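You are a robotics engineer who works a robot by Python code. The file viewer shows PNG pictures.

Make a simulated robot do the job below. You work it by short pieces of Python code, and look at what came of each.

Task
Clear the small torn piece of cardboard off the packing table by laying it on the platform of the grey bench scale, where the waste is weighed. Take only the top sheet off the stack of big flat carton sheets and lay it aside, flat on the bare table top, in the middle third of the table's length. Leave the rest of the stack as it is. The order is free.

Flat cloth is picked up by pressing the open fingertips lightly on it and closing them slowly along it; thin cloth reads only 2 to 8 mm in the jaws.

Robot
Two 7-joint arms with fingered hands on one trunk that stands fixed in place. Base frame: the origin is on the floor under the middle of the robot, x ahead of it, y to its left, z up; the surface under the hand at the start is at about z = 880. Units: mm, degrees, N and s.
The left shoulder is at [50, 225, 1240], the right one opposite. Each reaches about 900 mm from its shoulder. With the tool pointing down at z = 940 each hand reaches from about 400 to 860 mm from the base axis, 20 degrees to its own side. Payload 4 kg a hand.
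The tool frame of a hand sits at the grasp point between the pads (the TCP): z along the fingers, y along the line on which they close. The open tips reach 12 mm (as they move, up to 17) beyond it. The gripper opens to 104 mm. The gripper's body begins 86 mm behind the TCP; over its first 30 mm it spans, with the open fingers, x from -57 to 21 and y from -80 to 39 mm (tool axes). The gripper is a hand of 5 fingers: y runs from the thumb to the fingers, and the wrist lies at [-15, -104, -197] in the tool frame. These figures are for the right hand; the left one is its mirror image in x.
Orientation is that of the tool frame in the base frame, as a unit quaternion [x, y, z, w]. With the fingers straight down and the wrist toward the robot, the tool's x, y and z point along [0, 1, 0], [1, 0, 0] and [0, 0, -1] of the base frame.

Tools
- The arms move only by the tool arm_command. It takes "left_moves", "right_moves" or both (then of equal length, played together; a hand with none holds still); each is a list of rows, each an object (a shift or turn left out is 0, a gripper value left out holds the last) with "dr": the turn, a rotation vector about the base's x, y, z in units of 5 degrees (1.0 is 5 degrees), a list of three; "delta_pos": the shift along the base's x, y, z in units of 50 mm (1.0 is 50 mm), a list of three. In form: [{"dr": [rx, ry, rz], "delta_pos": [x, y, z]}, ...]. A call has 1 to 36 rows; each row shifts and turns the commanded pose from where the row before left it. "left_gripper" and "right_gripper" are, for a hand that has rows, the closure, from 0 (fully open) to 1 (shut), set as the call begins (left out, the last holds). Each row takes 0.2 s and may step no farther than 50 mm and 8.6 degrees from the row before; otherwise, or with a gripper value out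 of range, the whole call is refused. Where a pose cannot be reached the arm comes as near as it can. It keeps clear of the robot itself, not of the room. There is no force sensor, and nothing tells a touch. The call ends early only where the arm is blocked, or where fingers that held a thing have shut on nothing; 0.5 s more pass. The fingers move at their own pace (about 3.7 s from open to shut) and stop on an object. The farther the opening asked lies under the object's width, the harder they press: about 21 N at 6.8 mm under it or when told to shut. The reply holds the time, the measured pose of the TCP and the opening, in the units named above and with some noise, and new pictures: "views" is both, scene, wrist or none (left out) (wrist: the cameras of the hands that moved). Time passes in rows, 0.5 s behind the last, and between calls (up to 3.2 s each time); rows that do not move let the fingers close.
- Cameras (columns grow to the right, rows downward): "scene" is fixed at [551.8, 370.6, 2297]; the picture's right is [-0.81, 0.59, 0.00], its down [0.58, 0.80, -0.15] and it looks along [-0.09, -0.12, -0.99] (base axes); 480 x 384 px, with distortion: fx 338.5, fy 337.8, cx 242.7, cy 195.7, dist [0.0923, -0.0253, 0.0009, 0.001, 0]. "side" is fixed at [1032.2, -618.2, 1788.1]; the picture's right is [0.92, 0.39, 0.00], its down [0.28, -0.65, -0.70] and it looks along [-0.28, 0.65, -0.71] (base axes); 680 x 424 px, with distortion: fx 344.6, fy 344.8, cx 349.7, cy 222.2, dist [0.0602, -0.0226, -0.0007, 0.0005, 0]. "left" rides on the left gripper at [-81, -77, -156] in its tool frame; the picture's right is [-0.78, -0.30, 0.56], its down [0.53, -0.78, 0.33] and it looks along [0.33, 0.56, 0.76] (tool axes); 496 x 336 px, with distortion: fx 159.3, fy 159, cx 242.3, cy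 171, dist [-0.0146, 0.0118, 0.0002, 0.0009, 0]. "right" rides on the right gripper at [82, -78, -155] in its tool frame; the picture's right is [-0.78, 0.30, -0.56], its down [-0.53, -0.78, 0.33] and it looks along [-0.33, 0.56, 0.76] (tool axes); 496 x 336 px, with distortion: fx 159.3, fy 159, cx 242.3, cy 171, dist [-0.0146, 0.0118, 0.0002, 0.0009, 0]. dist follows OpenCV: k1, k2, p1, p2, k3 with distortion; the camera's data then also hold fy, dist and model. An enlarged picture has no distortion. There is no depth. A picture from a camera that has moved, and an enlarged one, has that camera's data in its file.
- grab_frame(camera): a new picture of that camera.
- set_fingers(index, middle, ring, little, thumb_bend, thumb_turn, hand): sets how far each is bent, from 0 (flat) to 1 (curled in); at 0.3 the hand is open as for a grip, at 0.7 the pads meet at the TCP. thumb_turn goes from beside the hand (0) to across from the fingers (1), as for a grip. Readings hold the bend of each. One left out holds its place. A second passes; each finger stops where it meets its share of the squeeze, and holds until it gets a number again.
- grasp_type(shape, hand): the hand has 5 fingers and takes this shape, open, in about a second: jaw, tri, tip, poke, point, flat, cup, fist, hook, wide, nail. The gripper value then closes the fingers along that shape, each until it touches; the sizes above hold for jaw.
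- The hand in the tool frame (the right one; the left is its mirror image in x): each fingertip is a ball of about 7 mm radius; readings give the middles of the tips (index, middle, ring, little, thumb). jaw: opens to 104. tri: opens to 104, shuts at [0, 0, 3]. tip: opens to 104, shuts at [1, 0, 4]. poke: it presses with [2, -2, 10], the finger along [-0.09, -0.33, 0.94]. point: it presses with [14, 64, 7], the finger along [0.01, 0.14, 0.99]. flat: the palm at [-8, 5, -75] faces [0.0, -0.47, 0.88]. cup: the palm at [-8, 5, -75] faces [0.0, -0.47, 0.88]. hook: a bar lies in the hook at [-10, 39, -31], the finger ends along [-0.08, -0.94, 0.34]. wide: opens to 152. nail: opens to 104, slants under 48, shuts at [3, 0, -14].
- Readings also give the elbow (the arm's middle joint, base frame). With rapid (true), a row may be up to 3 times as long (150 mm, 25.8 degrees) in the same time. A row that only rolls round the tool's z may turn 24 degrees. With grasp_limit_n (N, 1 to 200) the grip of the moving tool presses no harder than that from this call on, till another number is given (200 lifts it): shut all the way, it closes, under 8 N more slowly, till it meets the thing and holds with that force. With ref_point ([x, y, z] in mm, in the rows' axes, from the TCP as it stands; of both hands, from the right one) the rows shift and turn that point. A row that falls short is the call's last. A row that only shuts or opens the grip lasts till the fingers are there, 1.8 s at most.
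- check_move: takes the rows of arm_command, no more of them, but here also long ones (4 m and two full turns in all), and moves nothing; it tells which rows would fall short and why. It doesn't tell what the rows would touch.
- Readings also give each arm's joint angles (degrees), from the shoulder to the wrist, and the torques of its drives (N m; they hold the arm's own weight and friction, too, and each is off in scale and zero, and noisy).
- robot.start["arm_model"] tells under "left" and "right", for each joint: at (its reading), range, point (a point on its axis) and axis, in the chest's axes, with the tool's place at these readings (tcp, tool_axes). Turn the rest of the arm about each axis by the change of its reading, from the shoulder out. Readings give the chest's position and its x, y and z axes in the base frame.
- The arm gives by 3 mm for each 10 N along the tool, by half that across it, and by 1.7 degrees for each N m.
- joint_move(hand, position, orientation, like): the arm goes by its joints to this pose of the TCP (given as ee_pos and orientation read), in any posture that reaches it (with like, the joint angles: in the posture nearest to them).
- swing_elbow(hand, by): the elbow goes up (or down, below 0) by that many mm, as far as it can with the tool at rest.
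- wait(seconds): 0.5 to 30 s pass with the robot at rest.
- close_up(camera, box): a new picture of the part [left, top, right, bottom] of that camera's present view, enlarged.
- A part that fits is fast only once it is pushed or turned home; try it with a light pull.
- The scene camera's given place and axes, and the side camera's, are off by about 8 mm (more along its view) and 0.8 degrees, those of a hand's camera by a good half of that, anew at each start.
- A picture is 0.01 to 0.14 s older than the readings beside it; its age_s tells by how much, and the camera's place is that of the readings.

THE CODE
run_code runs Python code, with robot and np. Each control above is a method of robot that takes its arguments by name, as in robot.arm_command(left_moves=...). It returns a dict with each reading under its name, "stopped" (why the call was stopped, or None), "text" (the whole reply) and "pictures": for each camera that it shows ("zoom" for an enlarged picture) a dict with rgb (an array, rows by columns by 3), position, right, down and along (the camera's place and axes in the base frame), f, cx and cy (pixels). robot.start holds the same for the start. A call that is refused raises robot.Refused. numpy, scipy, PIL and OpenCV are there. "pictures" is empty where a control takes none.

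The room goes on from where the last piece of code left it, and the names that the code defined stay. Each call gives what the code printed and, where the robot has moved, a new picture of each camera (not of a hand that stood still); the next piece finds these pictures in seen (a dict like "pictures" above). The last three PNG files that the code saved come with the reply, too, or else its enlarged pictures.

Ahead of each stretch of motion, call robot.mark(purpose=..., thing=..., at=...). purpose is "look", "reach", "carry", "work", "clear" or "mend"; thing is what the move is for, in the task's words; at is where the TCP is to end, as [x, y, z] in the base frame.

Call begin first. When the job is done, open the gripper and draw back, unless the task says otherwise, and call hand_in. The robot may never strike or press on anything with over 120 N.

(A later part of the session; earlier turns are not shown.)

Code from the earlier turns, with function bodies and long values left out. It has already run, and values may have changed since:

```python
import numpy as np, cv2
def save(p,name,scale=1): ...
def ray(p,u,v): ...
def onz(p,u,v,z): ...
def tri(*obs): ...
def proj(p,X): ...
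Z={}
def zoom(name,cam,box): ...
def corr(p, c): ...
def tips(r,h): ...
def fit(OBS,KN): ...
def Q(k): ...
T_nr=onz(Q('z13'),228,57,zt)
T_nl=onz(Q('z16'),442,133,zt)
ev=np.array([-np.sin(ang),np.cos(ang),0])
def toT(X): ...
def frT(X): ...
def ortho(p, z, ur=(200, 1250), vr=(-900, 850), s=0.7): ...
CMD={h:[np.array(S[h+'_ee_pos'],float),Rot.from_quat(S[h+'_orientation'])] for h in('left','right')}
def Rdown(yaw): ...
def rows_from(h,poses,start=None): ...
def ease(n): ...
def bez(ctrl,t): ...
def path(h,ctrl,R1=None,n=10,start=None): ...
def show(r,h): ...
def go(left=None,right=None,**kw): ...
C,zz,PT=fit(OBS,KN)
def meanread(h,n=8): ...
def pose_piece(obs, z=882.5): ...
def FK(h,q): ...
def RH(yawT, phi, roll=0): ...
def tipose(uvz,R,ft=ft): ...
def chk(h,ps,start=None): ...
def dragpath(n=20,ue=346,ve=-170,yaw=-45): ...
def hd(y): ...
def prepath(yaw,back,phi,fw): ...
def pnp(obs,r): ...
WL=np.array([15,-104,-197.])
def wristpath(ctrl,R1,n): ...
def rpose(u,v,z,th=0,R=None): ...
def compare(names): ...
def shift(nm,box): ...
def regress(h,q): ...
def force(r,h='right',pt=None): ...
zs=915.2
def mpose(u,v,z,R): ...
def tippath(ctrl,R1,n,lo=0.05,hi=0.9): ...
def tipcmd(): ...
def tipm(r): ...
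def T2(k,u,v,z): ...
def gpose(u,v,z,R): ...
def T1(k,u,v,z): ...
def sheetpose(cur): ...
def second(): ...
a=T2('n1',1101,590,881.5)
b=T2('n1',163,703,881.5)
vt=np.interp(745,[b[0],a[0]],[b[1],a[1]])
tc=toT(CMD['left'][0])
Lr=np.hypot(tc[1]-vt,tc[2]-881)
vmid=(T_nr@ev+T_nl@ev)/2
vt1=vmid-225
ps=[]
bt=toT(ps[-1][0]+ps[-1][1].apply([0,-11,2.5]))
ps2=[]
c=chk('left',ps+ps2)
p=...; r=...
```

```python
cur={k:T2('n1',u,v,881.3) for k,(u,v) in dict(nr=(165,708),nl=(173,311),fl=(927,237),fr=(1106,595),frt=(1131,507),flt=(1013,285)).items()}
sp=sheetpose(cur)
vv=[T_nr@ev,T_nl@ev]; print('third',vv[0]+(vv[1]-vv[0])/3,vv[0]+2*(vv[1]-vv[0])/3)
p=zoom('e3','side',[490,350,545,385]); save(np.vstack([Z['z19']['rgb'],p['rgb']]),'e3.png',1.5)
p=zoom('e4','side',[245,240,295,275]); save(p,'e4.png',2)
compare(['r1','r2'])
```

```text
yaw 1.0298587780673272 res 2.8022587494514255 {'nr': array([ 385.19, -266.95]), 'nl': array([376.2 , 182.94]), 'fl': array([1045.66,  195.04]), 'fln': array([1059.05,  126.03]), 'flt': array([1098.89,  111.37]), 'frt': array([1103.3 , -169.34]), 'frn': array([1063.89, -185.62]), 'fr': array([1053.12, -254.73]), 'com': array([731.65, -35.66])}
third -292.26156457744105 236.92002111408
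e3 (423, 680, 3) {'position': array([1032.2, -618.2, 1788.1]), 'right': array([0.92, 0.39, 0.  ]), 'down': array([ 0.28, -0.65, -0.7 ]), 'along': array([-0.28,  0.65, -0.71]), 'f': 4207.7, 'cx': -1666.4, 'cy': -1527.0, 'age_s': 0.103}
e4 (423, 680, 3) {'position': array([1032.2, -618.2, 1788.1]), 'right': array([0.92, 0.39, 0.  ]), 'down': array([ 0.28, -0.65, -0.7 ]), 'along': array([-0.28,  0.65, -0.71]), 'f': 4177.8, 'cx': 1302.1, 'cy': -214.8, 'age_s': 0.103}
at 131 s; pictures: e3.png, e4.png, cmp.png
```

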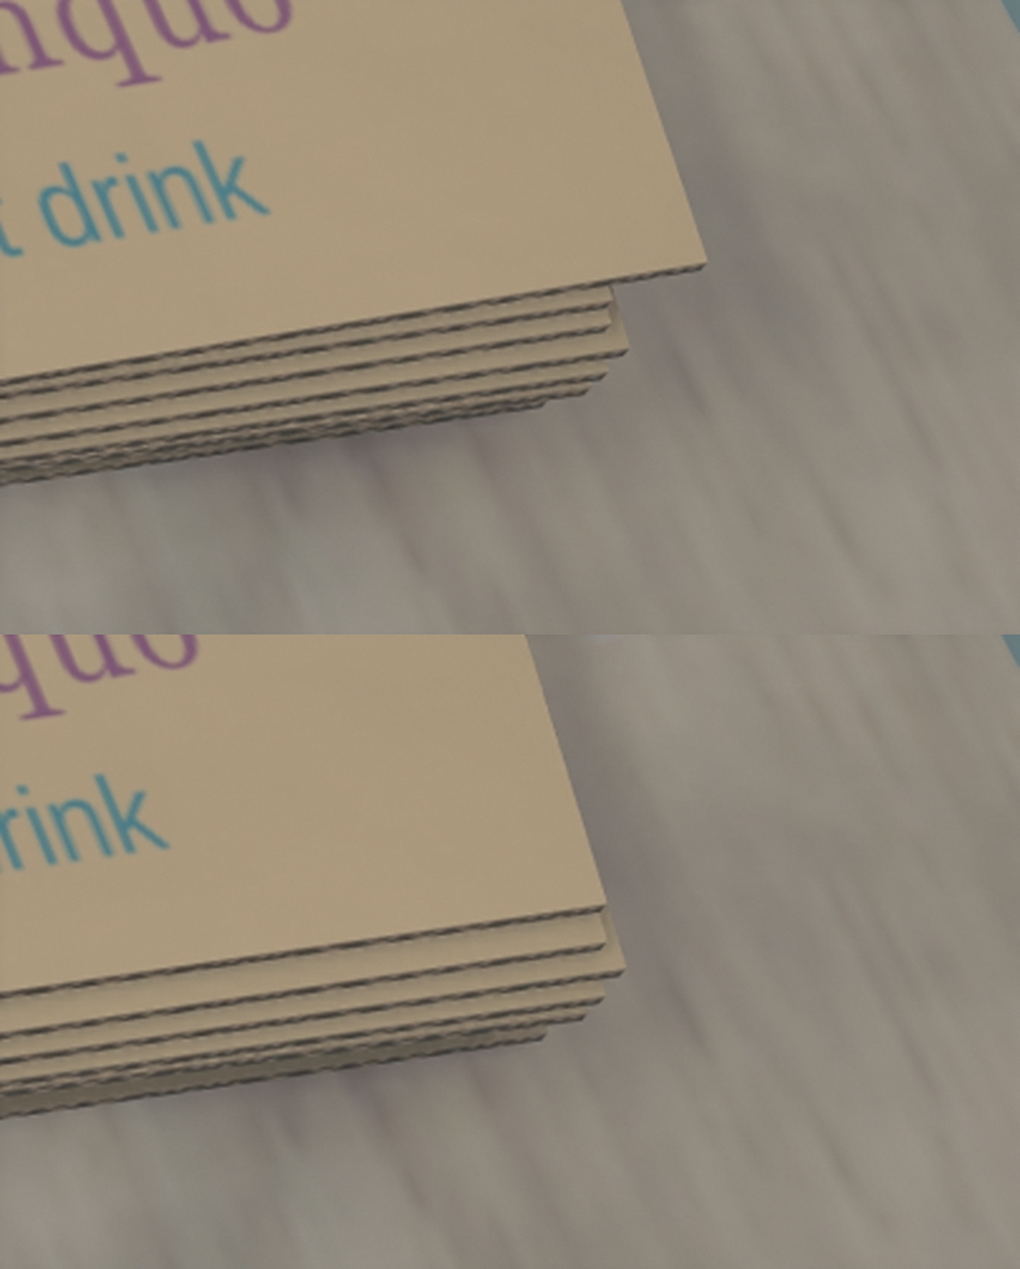

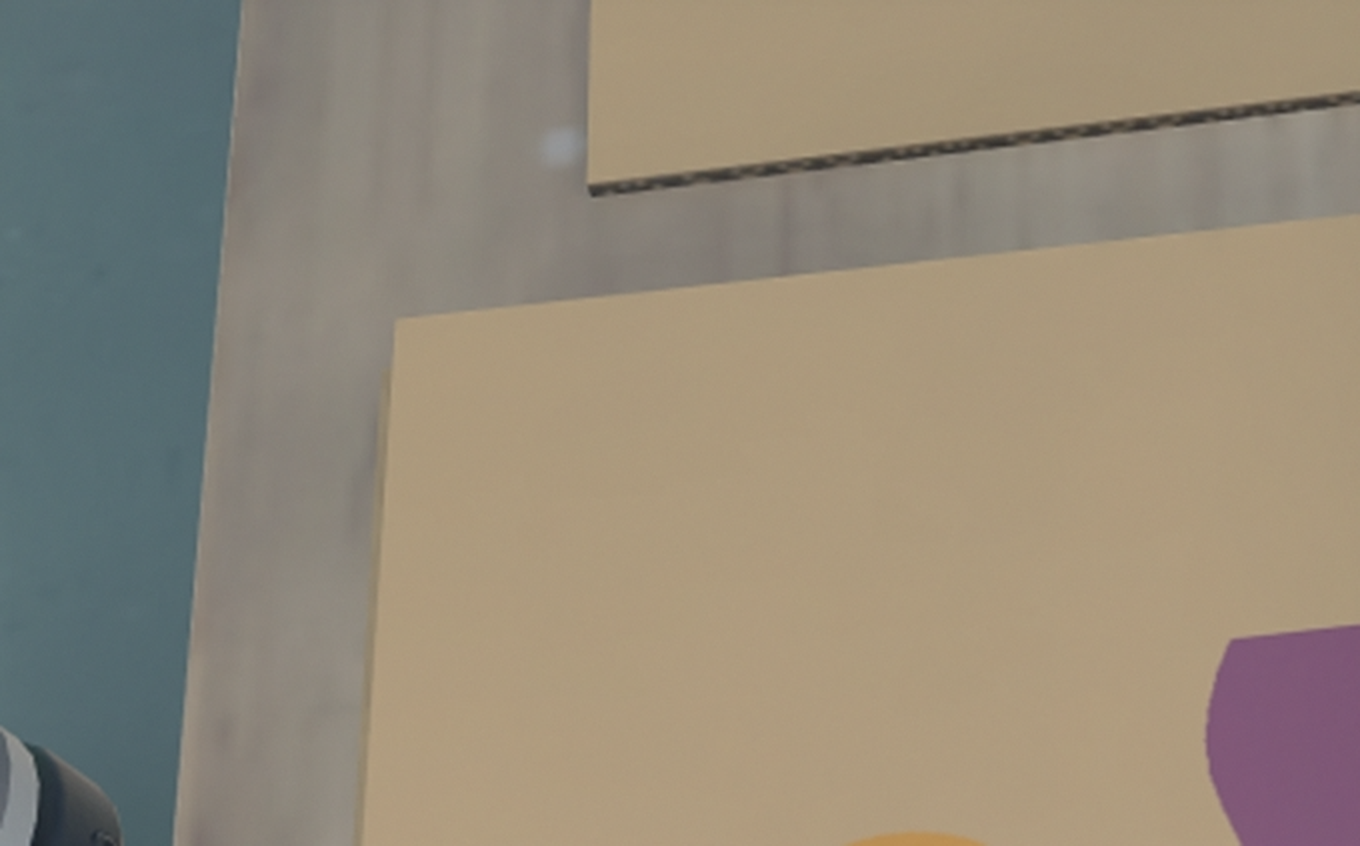

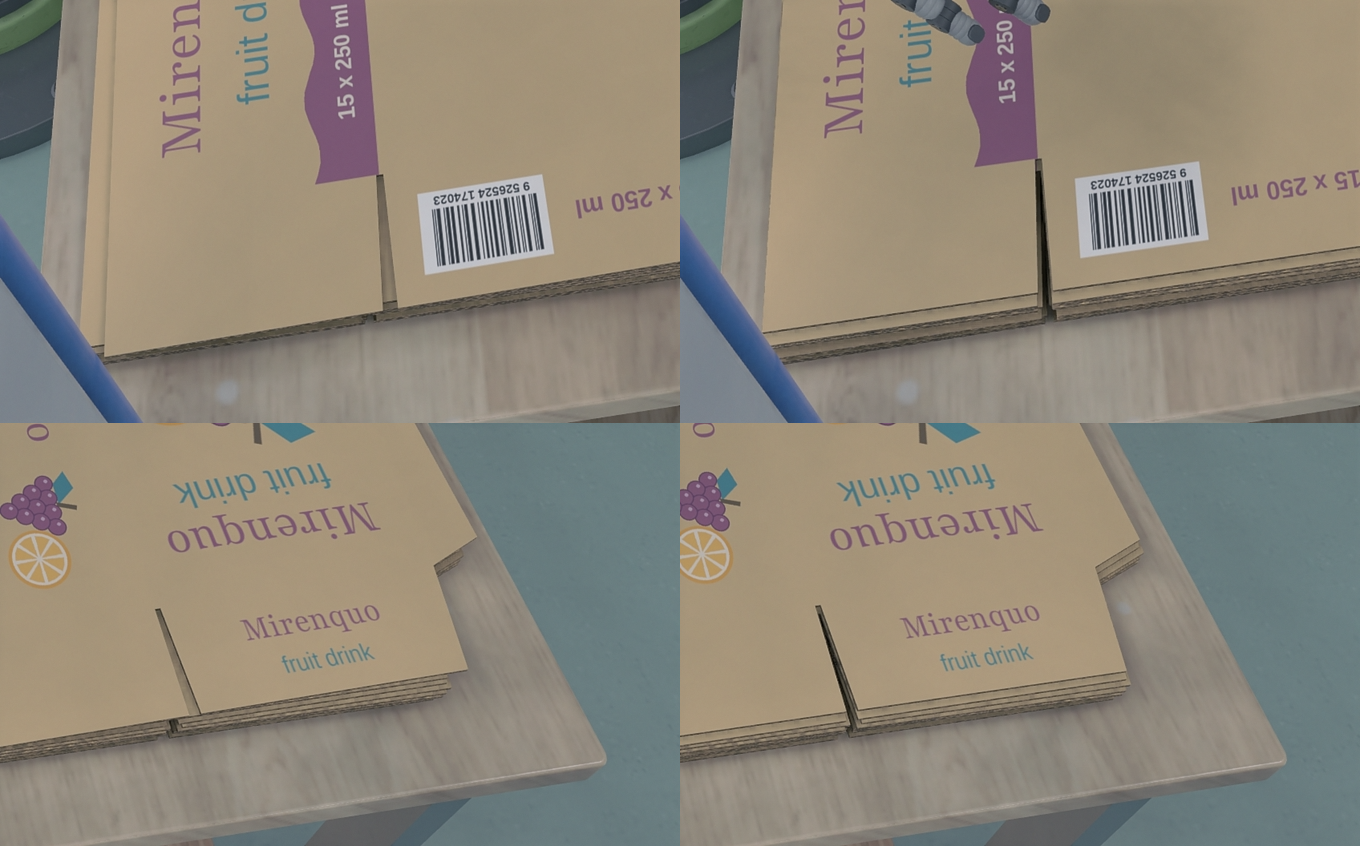

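```python
print('2nd nl',T2('e4',395,319,zs-3),'was',toT(onz(Q('z15'),82,187,912.2)))
pe=frT([580,170,1110]); p0=CMD['left'][0]
ps=path('left',[p0+[0,0,130],pe],RH(-25,80),n=11)
c=chk('left',ps); print(c)
if c.startswith('every'):
    robot.mark(purpose='clear',thing='top sheet of the stack',at=[float(a) for a in pe])
    r=go(left=ps,left_gripper=0.0)
    r=robot.grasp_type(shape='jaw',hand='right'); show(r,'right'); show(r,'left')
p=zoom('n4','side',[255,85,355,150]); save(p,'n4.png',2)
p=robot.grab_frame(camera='scene')['pictures']['scene']; im=ortho(corr(p,C['scene']),881)
for v in (-292.3,236.9): x=int((850-v)*0.7); cv2.line(im,(x,0),(x,im.shape[0]),(255,0,0),1)
save(im,'a.png')
```

```text
2nd nl [ 365.27 -316.52  912.2 ] was [ 361.82 -323.54  912.2 ]
every row is in reach
t 133.5 stopped None
left pos [411.0, 442.5, 1111.3] cmd [ 412.64  441.62 1110.  ] rot err [ 0.16 -0.39  0.18] open 97.4
 bend [0.3, 0.3, 0.3, 0.32, 0.35, 0.97] tips [[-6.4, 57.9, 3.2], [11.5, 58.8, 3.8], [27.0, 60.7, 0.4], [43.2, 54.9, -17.6], [-0.1, -59.3, 0.9]]
 q [4.1, 146.9, -36.6, 131.9, -15.4, -7.6, 151.8] tau [3.18, 7.55, 5.83, -3.5, -0.18, -0.96, 0.05] elbow [46.3, 424.7, 1529.3]
t 134.5 stopped None
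right pos [703.0, -303.9, 1048.2] cmd [ 702.98 -304.5  1050.  ] rot err [ 0.09  0.15 -0.24] open 100.1
 bend [0.29, 0.27, 0.26, 0.25, 0.32, 0.86] tips [[5.6, 59.7, 2.4], [-11.2, 64.0, 2.2], [-28.2, 65.6, -1.8], [-43.7, 59.3, -21.3], [11.4, -51.8, 3.5]]
 q [66.8, 43.7, -50.3, 76.3, 59.7, -69.0, 20.0] tau [18.95, 4.36, 7.49, 2.3, -0.23, 0.79, -0.14] elbow [296.8, -457.9, 1145.2]
t 134.5 stopped None
left pos [411.1, 442.7, 1111.1] cmd [ 412.64  441.62 1110.  ] rot err [ 0.25 -0.31  0.11] open 97.4
 bend [0.3, 0.3, 0.3, 0.32, 0.35, 0.97] tips [[-6.4, 57.9, 3.2], [11.5, 58.8, 3.8], [27.0, 60.7, 0.4], [43.2, 54.9, -17.6], [-0.1, -59.3, 0.9]]
 q [4.1, 146.8, -36.5, 131.8, -15.6, -7.4, 151.9] tau [3.26, 7.35, 5.52, -3.16, -0.03, -0.98, 0.01] elbow [50.1, 425.9, 1526.2]
n4 (423, 680, 3) {'position': array([1032.2, -618.2, 1788.1]), 'right': array([0.92, 0.39, 0.  ]), 'down': array([ 0.28, -0.65, -0.7 ]), 'along': array([-0.28,  0.65, -0.71]), 'f': 2274.9, 'cx': 633.0, 'cy': 896.4, 'age_s': 0.078}
at 135 s; pictures: scene, right, left, side, n4.png, a.png
```

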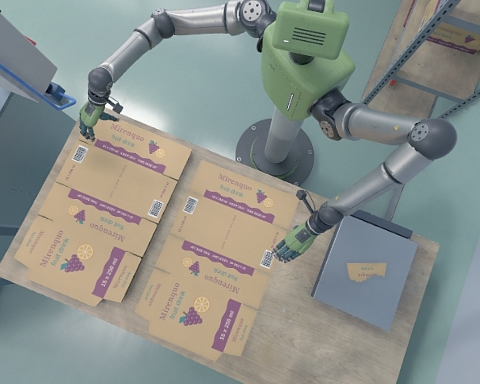

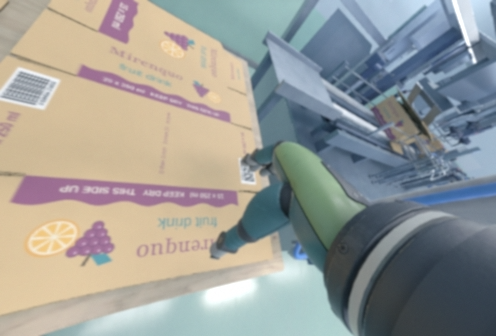

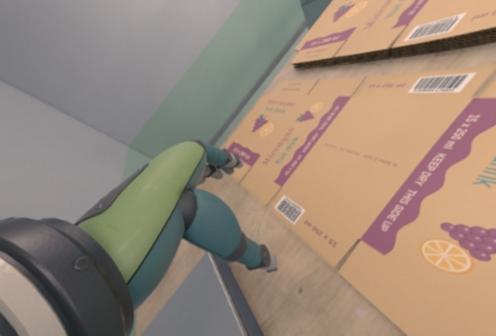

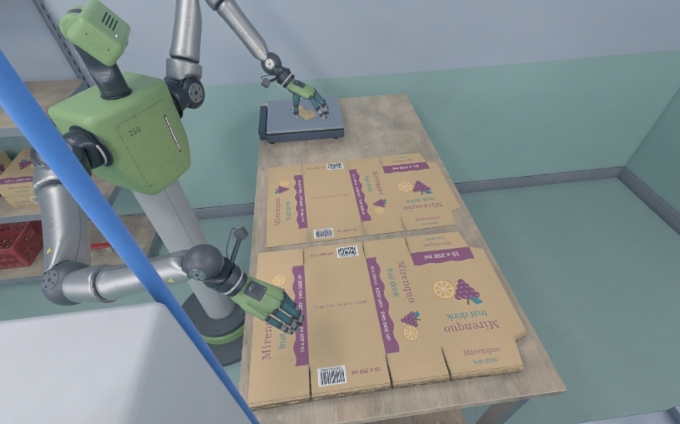

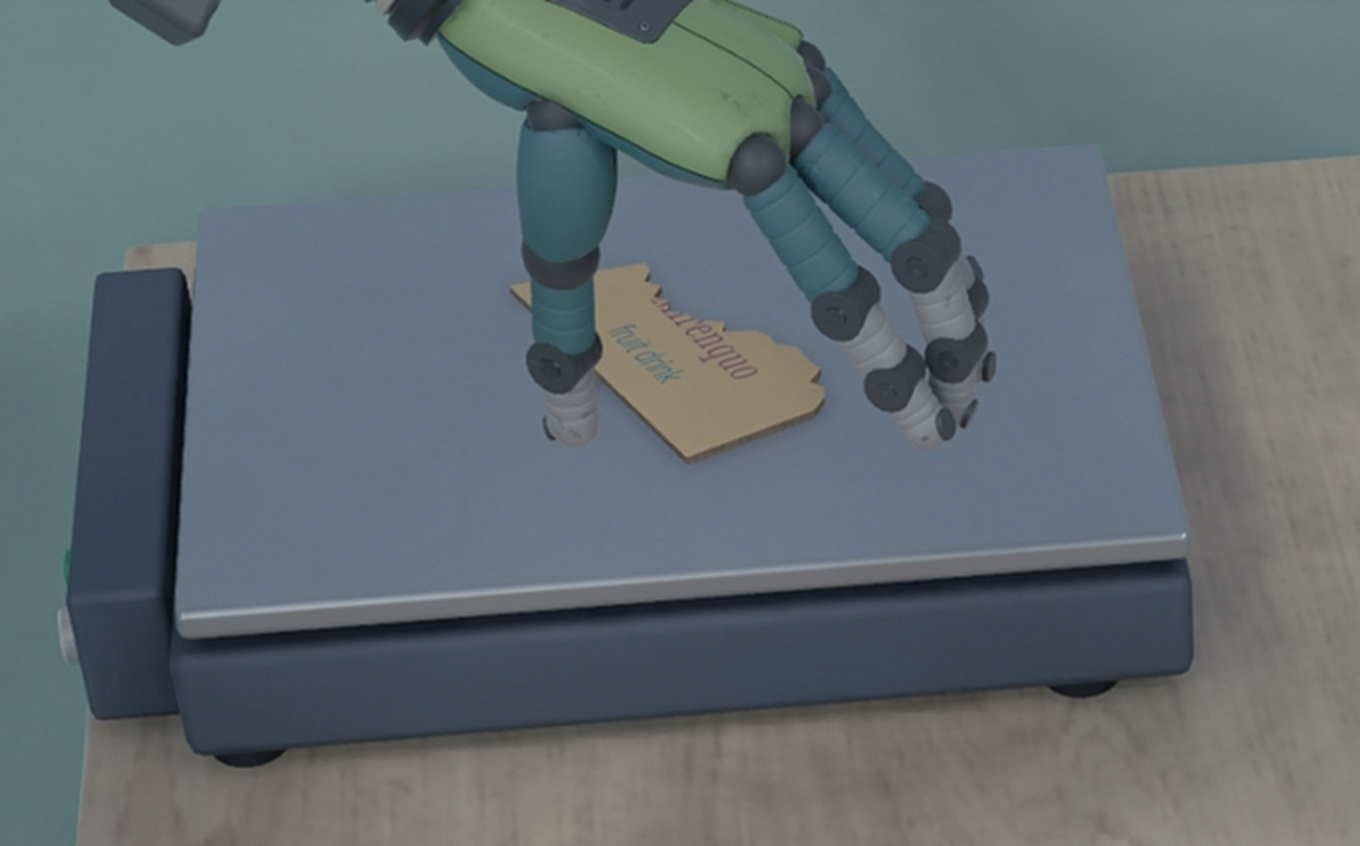

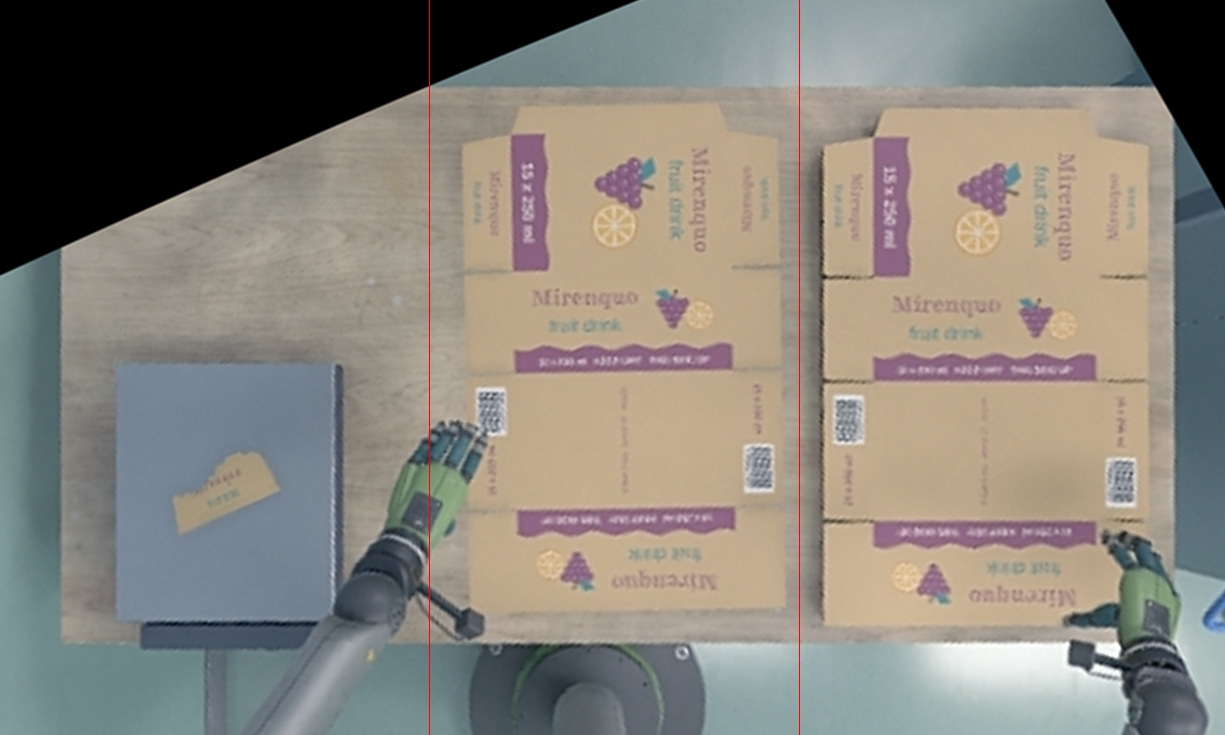

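Request:
hand_in()

```text
Handed in.
```

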